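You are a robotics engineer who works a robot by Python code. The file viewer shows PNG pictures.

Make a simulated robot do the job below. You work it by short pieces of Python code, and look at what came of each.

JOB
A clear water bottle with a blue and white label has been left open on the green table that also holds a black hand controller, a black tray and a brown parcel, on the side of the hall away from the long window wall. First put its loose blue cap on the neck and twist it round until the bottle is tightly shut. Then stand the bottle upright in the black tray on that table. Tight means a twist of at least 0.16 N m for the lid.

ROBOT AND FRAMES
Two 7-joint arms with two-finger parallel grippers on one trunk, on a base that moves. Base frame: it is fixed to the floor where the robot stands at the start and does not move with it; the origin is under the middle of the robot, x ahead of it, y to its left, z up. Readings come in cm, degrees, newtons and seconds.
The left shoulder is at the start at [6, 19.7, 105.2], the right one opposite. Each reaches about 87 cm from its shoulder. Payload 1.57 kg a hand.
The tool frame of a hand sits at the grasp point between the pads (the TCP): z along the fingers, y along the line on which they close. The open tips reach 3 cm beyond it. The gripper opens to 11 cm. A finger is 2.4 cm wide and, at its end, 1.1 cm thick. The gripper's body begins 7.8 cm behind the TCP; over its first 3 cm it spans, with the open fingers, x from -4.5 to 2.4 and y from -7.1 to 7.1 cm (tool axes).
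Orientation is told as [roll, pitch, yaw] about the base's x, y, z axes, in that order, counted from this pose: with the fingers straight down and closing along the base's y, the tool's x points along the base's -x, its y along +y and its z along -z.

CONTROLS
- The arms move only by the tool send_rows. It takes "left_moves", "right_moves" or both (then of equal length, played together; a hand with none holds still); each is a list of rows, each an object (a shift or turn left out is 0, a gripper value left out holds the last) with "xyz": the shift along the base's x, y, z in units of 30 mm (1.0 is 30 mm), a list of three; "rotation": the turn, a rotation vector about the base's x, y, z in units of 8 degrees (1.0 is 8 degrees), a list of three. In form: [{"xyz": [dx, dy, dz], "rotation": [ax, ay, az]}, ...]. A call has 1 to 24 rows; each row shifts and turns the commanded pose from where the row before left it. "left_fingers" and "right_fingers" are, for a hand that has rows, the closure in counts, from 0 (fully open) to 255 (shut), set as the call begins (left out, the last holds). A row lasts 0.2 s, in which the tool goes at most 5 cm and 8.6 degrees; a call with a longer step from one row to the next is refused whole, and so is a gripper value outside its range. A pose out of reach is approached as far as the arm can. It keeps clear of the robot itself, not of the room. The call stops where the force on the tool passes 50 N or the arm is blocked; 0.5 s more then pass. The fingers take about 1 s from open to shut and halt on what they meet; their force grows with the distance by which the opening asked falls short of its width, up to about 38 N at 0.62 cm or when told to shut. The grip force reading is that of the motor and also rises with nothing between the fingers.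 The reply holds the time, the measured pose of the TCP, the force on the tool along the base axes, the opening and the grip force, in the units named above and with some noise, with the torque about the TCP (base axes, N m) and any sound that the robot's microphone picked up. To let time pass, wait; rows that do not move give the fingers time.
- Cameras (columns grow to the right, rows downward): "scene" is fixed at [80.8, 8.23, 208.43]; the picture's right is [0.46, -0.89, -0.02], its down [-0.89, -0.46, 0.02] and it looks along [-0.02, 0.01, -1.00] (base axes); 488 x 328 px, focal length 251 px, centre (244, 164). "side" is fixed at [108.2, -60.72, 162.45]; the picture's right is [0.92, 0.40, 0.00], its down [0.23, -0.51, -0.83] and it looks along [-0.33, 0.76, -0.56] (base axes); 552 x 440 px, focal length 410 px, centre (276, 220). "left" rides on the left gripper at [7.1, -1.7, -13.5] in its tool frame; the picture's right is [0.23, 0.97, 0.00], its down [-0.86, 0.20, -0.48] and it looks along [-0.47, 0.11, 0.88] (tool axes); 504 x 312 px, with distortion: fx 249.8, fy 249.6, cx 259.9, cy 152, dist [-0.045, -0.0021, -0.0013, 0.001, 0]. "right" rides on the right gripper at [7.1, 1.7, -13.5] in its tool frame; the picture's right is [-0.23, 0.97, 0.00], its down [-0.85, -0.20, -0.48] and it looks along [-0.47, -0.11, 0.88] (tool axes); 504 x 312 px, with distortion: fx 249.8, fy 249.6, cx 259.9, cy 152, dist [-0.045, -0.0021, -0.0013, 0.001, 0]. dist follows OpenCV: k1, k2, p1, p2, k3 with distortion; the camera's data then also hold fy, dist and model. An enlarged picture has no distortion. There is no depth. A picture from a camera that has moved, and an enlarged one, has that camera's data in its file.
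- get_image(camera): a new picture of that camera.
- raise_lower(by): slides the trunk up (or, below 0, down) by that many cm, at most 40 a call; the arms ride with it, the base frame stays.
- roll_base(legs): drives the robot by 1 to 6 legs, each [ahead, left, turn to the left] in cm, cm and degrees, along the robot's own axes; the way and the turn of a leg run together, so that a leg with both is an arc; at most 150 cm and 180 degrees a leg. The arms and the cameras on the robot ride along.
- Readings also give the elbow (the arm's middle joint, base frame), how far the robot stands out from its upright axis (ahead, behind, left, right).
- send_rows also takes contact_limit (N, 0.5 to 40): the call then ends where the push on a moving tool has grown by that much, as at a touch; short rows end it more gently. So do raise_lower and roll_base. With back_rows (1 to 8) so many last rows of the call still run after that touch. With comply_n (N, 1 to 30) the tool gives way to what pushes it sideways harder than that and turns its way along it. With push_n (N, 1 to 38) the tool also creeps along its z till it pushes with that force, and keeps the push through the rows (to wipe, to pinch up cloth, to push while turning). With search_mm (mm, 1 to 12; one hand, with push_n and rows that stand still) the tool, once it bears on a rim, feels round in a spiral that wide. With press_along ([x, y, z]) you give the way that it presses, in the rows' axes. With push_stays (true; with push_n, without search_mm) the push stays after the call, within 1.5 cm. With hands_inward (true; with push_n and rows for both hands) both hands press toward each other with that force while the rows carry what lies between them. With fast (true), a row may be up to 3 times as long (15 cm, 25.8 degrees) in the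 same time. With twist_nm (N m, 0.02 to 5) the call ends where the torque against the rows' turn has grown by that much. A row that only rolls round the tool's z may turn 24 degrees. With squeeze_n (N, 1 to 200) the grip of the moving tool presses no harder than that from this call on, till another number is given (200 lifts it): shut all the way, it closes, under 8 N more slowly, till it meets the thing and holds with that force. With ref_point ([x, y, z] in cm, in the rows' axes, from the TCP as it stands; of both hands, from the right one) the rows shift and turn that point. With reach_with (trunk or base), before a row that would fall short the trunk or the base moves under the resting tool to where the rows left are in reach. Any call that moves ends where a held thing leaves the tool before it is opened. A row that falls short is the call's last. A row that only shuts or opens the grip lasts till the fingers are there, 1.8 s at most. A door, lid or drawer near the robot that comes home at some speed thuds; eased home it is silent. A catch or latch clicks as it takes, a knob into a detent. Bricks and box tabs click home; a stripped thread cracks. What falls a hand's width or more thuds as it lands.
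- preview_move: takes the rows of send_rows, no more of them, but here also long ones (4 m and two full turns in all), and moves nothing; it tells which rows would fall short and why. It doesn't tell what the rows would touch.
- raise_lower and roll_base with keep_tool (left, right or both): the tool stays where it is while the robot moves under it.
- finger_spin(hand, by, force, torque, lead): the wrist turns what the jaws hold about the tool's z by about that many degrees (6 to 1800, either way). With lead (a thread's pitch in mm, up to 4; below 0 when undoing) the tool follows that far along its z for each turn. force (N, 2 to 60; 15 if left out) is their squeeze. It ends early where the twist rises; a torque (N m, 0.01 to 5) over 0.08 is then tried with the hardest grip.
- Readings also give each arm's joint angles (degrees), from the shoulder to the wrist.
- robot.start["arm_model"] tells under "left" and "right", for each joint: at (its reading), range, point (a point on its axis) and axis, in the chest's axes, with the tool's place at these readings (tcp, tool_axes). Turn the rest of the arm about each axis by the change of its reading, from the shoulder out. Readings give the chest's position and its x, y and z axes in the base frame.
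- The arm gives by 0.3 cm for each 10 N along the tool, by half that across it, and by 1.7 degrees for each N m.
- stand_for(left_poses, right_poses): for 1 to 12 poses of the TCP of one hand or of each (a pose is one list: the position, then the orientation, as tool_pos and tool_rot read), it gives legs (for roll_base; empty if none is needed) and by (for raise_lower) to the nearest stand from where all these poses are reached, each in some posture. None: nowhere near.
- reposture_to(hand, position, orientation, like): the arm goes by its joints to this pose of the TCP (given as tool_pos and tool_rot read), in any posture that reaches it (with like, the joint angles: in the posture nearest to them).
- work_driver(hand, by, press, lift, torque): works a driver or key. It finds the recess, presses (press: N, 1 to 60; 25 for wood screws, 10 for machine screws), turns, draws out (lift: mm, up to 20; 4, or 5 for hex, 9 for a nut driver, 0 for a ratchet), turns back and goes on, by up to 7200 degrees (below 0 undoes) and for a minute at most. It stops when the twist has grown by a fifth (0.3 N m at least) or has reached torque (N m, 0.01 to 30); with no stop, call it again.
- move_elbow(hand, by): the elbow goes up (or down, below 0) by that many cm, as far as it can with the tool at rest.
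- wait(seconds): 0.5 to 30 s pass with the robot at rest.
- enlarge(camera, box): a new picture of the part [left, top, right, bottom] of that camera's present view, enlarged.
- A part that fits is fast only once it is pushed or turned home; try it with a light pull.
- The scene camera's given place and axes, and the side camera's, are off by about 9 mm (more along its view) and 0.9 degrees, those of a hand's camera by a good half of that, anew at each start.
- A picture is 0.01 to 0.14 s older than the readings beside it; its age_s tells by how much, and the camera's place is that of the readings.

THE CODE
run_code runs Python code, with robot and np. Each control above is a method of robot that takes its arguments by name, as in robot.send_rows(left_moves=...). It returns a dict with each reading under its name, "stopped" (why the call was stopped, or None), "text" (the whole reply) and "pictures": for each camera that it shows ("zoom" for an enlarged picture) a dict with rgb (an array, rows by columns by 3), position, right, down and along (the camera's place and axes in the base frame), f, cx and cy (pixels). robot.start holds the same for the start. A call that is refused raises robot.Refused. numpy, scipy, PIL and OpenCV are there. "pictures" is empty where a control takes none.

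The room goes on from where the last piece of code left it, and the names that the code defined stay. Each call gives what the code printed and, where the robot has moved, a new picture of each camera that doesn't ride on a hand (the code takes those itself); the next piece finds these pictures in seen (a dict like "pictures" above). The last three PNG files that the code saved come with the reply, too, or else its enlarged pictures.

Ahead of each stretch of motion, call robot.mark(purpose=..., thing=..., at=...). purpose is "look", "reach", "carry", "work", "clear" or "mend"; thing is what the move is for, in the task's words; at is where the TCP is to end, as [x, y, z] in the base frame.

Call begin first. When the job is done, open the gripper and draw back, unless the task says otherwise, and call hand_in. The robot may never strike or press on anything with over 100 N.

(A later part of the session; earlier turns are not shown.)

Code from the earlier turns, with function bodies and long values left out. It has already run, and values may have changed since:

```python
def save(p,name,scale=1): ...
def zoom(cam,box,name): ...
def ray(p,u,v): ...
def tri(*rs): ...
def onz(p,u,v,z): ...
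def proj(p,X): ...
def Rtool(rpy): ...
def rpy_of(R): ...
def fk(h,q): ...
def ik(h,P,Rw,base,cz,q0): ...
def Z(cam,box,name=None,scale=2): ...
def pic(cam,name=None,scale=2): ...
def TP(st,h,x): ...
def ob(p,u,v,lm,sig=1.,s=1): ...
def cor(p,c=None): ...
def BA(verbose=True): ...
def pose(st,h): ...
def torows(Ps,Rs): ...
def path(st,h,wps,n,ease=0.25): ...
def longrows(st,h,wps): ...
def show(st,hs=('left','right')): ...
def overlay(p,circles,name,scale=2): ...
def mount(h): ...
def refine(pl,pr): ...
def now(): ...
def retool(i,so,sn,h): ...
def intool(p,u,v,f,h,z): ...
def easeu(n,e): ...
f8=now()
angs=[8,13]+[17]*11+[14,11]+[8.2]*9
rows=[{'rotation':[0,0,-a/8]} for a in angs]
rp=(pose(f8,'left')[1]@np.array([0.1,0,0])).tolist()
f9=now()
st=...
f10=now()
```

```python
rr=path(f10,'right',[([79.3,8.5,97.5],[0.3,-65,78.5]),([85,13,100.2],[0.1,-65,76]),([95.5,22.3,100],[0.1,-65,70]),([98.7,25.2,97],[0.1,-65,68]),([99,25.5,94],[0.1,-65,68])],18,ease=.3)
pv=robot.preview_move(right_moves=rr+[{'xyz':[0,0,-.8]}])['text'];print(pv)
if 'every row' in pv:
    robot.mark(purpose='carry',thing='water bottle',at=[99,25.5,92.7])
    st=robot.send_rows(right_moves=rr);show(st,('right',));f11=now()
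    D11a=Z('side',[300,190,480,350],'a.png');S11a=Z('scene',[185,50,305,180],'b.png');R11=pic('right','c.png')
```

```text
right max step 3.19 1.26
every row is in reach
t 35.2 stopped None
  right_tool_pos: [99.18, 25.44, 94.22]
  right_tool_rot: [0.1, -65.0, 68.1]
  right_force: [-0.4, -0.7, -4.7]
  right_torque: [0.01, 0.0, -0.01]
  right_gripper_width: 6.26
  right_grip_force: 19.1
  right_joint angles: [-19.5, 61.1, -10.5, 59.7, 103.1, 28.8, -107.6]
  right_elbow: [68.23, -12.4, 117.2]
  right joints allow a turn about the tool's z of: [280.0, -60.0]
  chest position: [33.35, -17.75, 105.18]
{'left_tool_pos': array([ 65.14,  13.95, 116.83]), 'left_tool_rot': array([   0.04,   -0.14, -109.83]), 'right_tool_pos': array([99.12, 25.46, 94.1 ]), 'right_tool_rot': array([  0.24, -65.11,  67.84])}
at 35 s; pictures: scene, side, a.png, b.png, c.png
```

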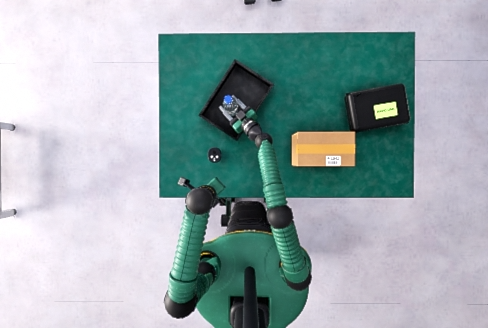

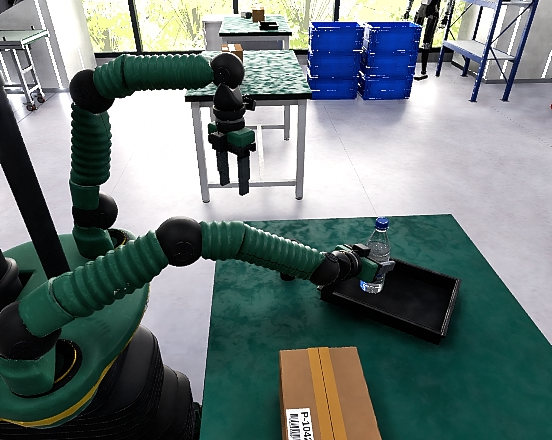

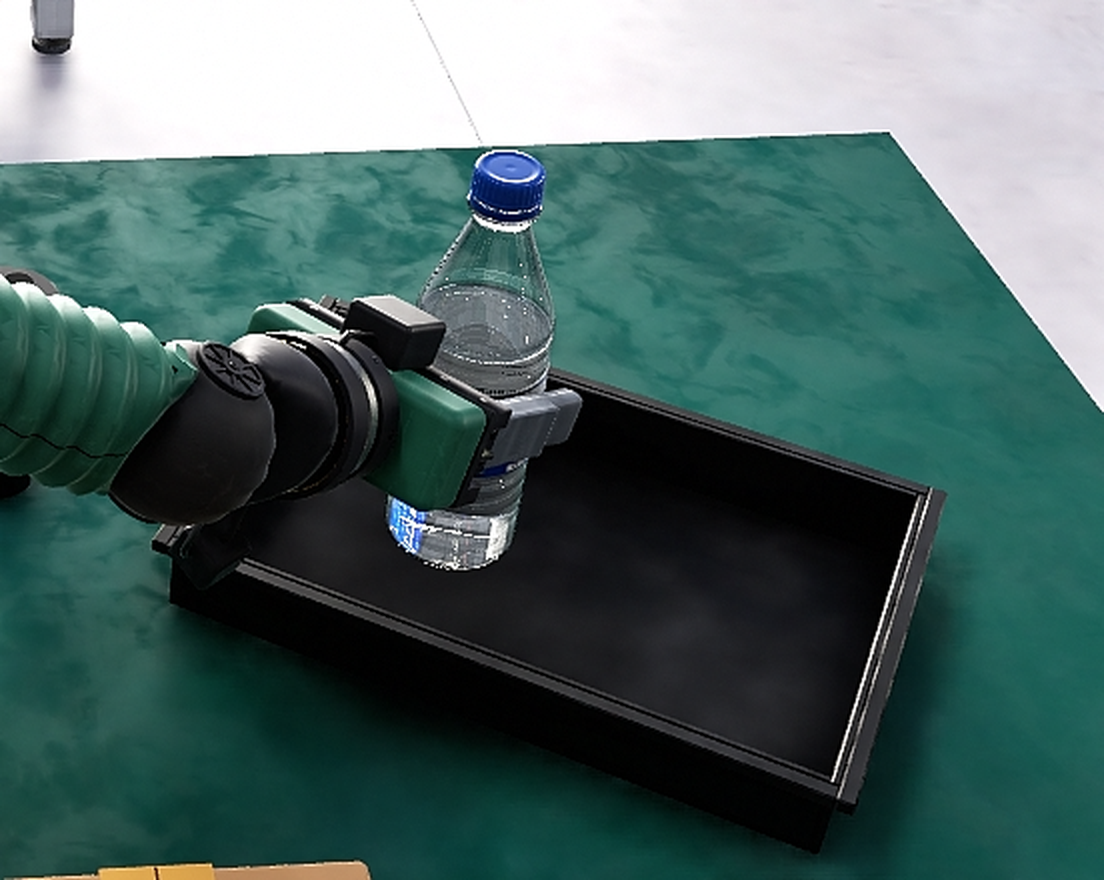

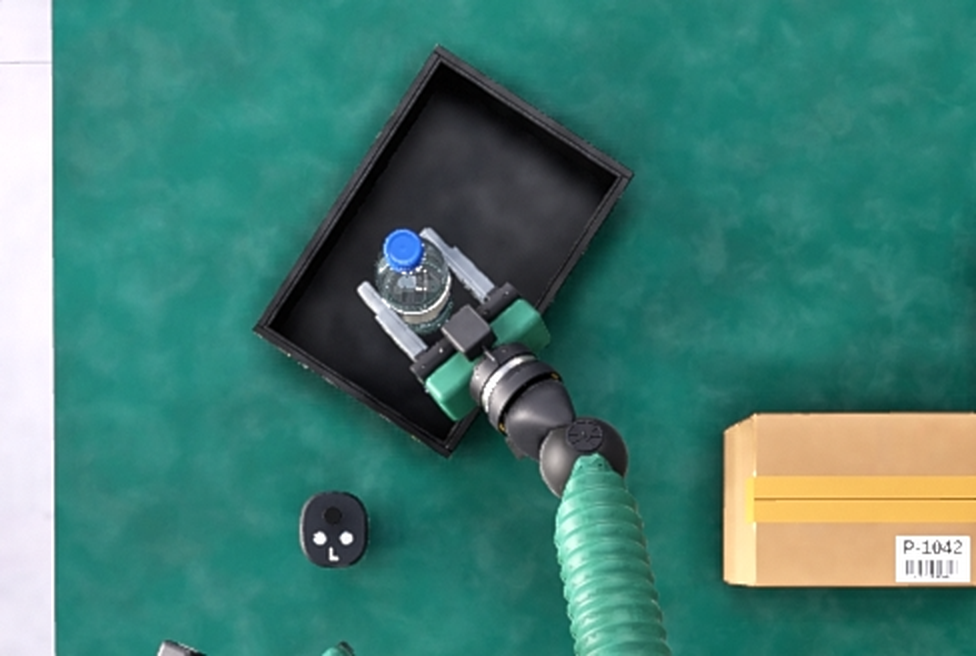

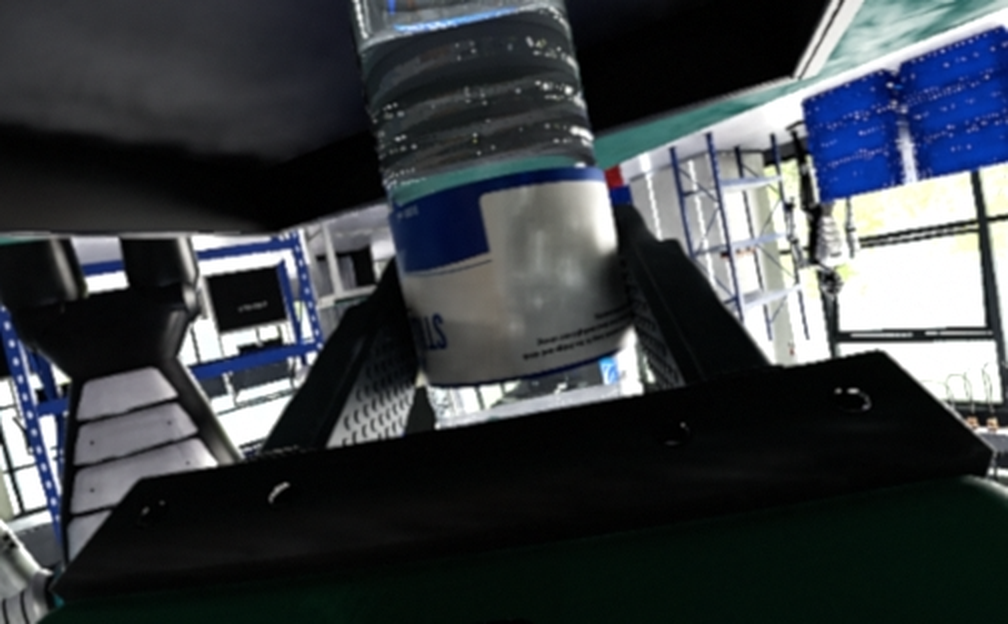

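```python
robot.mark(purpose='carry',thing='water bottle',at=[99.1,25.5,92.6])
st=robot.send_rows(right_moves=[{'xyz':[0,0,-0.25/3]}]*9,contact_limit=5);show(st,('right',));f12=now()
D12a=Z('side',[300,190,480,350],'a.png')
```

```text
t 37.4 stopped stopped in row 9 (right hand): the force on the tool changed by as much as was asked; the commanded pose now lies on the row's line, as far along as the tool got
  right_tool_pos: [98.94, 25.51, 92.82]
  right_tool_rot: [0.0, -65.2, 68.0]
  right_force: [-0.2, 0.3, -1.1]
  right_torque: [0.06, 0.0, 0.0]
  right_gripper_width: 6.26
  right_grip_force: 18.5
  right_joint angles: [-20.1, 62.8, -11.7, 59.5, 106.7, 29.6, -110.3]
  right_elbow: [68.13, -11.89, 116.58]
  right joints allow a turn about the tool's z of: [280.0, -60.0]
  chest position: [33.35, -17.85, 105.09]
  stopped in row 9 (right hand): the force on the tool changed by as much as was asked; the commanded pose now lies on the row's line, as far along as the tool got
{'left_tool_pos': array([ 64.89,  13.86, 116.84]), 'left_tool_rot': array([   0.15,   -0.08, -109.89]), 'right_tool_pos': array([98.97, 25.51, 92.68]), 'right_tool_rot': array([  0.43, -65.16,  67.76])}
at 37 s; pictures: scene, side, a.png
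```

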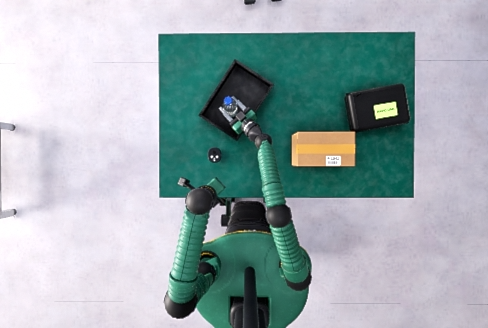

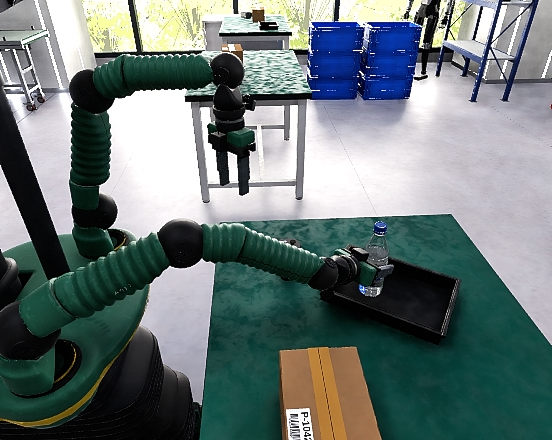

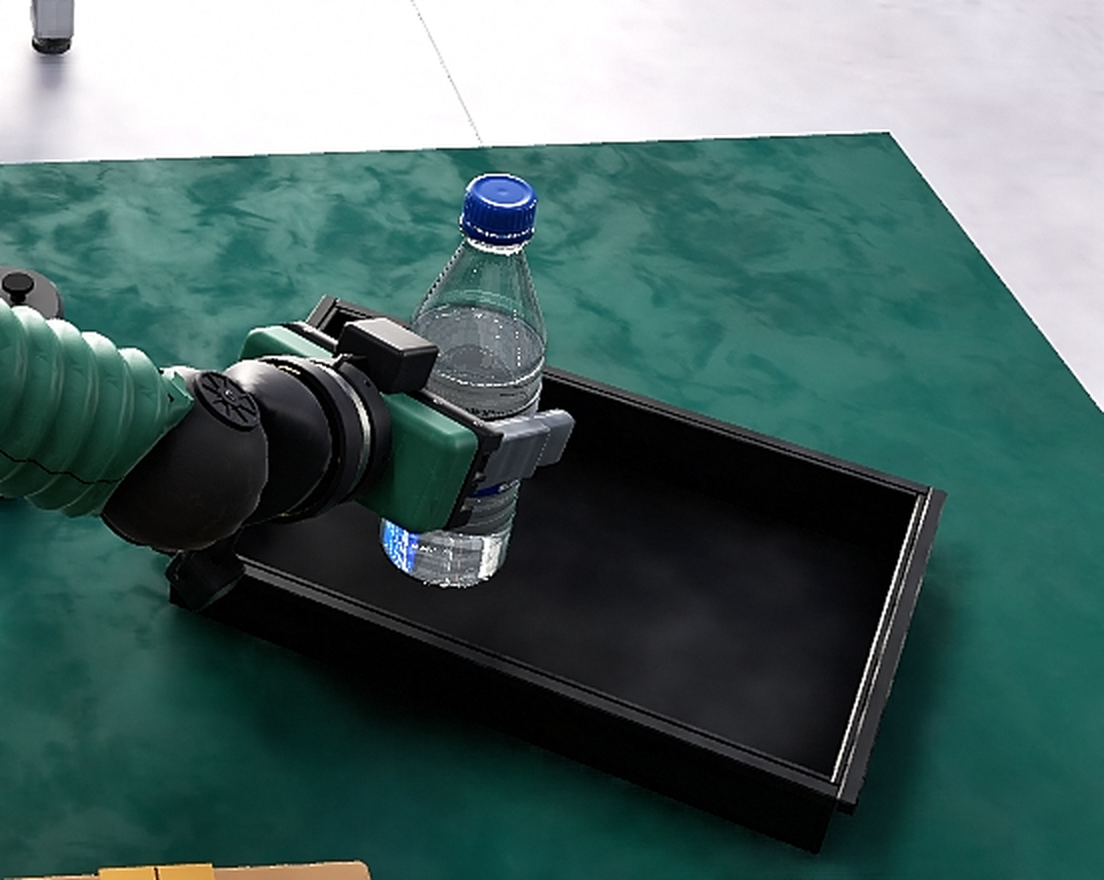

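```python
rr=path(f12,'right',[([92.8,10.5,103],None)],8,ease=.4)
pv=robot.preview_move(right_moves=rr)['text'];print(pv)
robot.mark(purpose='clear',thing='water bottle',at=[92.8,10.5,103])
st=robot.send_rows(right_moves=[{'xyz':[0,0,0]}],right_fingers=0);print(st['right_gripper_width'],st['stopped'])
if st['right_gripper_width']>9.5 and 'every row' in pv:
    st=robot.send_rows(right_moves=rr)
show(st)
D13a=Z('side',[300,190,480,350],'a.png');S13a=Z('scene',[185,50,305,180],'b.png');D13b=Z('side',[335,195,425,265],'c.png')
```

```text
right max step 4.0 0.0
every row is in reach
10.97 None
t 40.5 stopped None
  left_tool_pos: [65.02, 13.87, 116.69]
  left_tool_rot: [0.0, -0.3, -109.9]
  left_force: [-0.1, -0.8, 0.0]
  left_torque: [0.01, -0.01, 0.01]
  left_gripper_width: 5.77
  left_grip_force: 0.1
  left_joint angles: [26.0, 6.7, 39.2, 81.0, -4.1, 93.7, -124.1]
  left_elbow: [35.26, 5.89, 135.58]
  right_tool_pos: [92.74, 10.35, 103.18]
  right_tool_rot: [0.2, -65.0, 67.9]
  right_force: [0.5, 0.6, -0.2]
  right_torque: [0.0, 0.0, 0.03]
  right_gripper_width: 10.97
  right_grip_force: 0.1
  right_joint angles: [-16.0, 28.2, -14.3, 103.0, 108.3, 39.3, -123.9]
  right_elbow: [60.85, -21.49, 130.96]
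  right joints allow a turn about the tool's z of: [300.0, -50.0]
  chest position: [33.27, -17.89, 105.1]
at 41 s; pictures: scene, side, a.png, b.png, c.png
```

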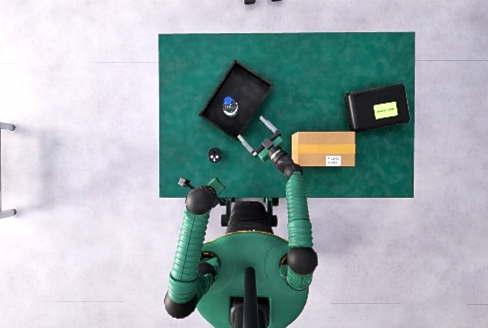

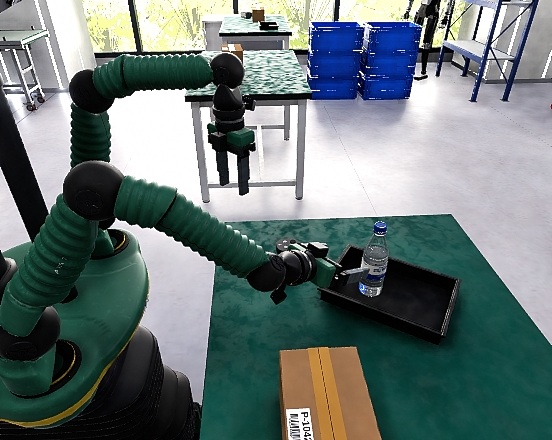

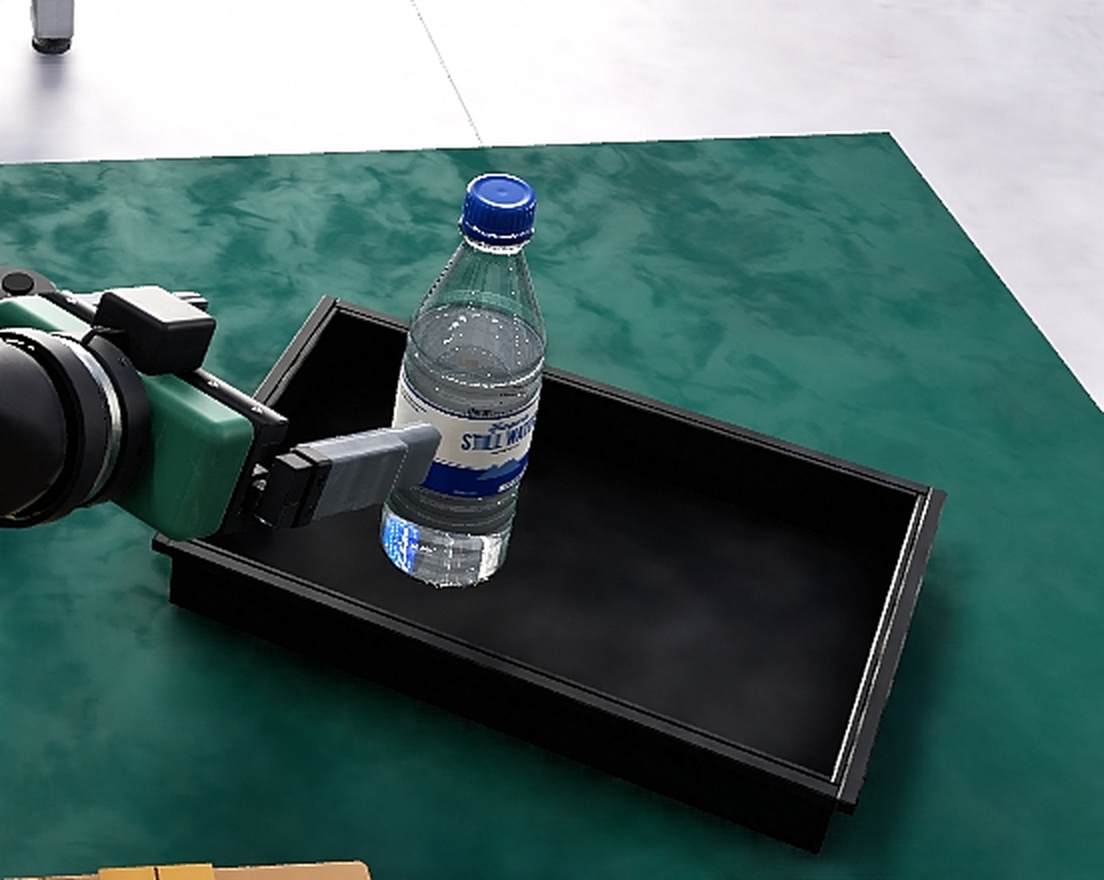

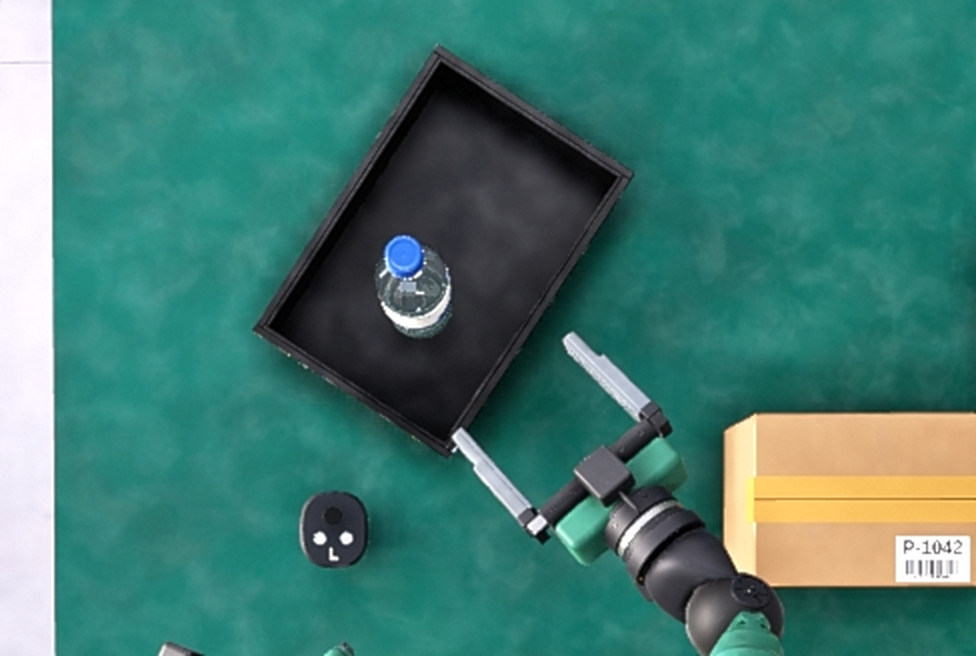

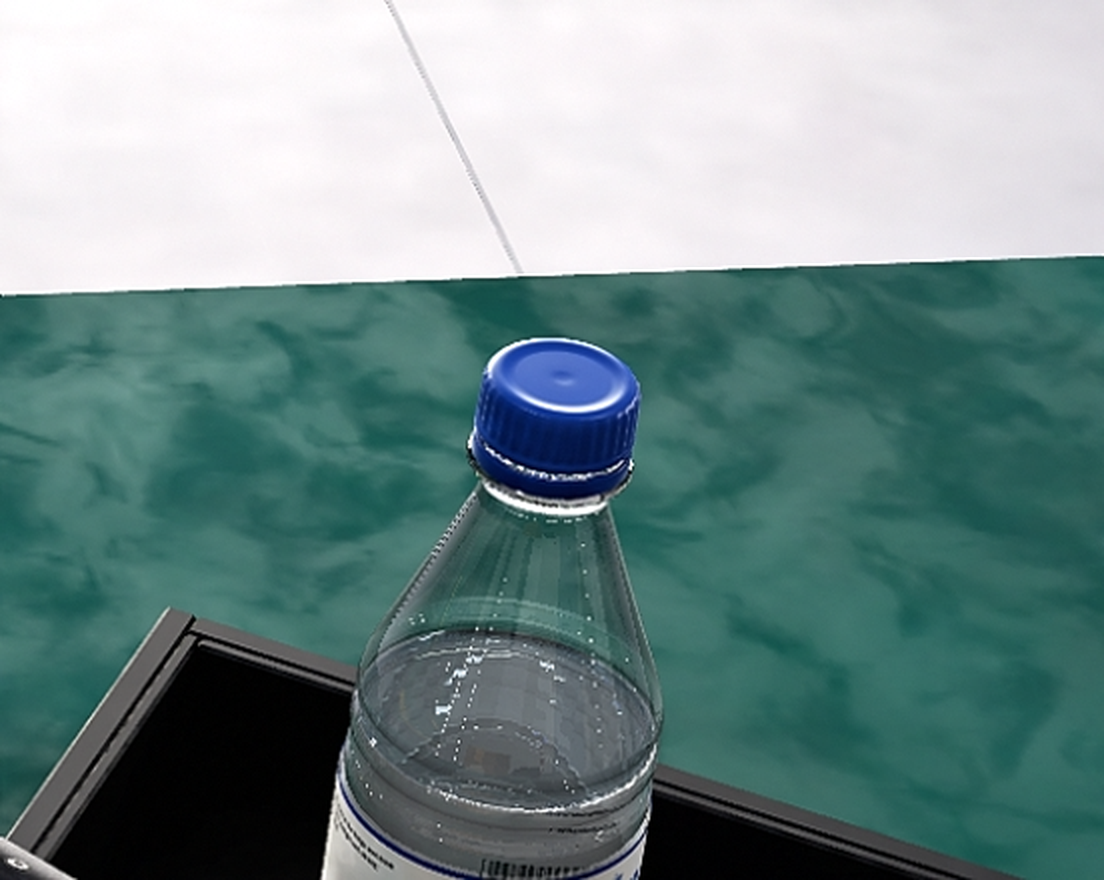

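Request:
hand_in()

```text
Handed in.
```

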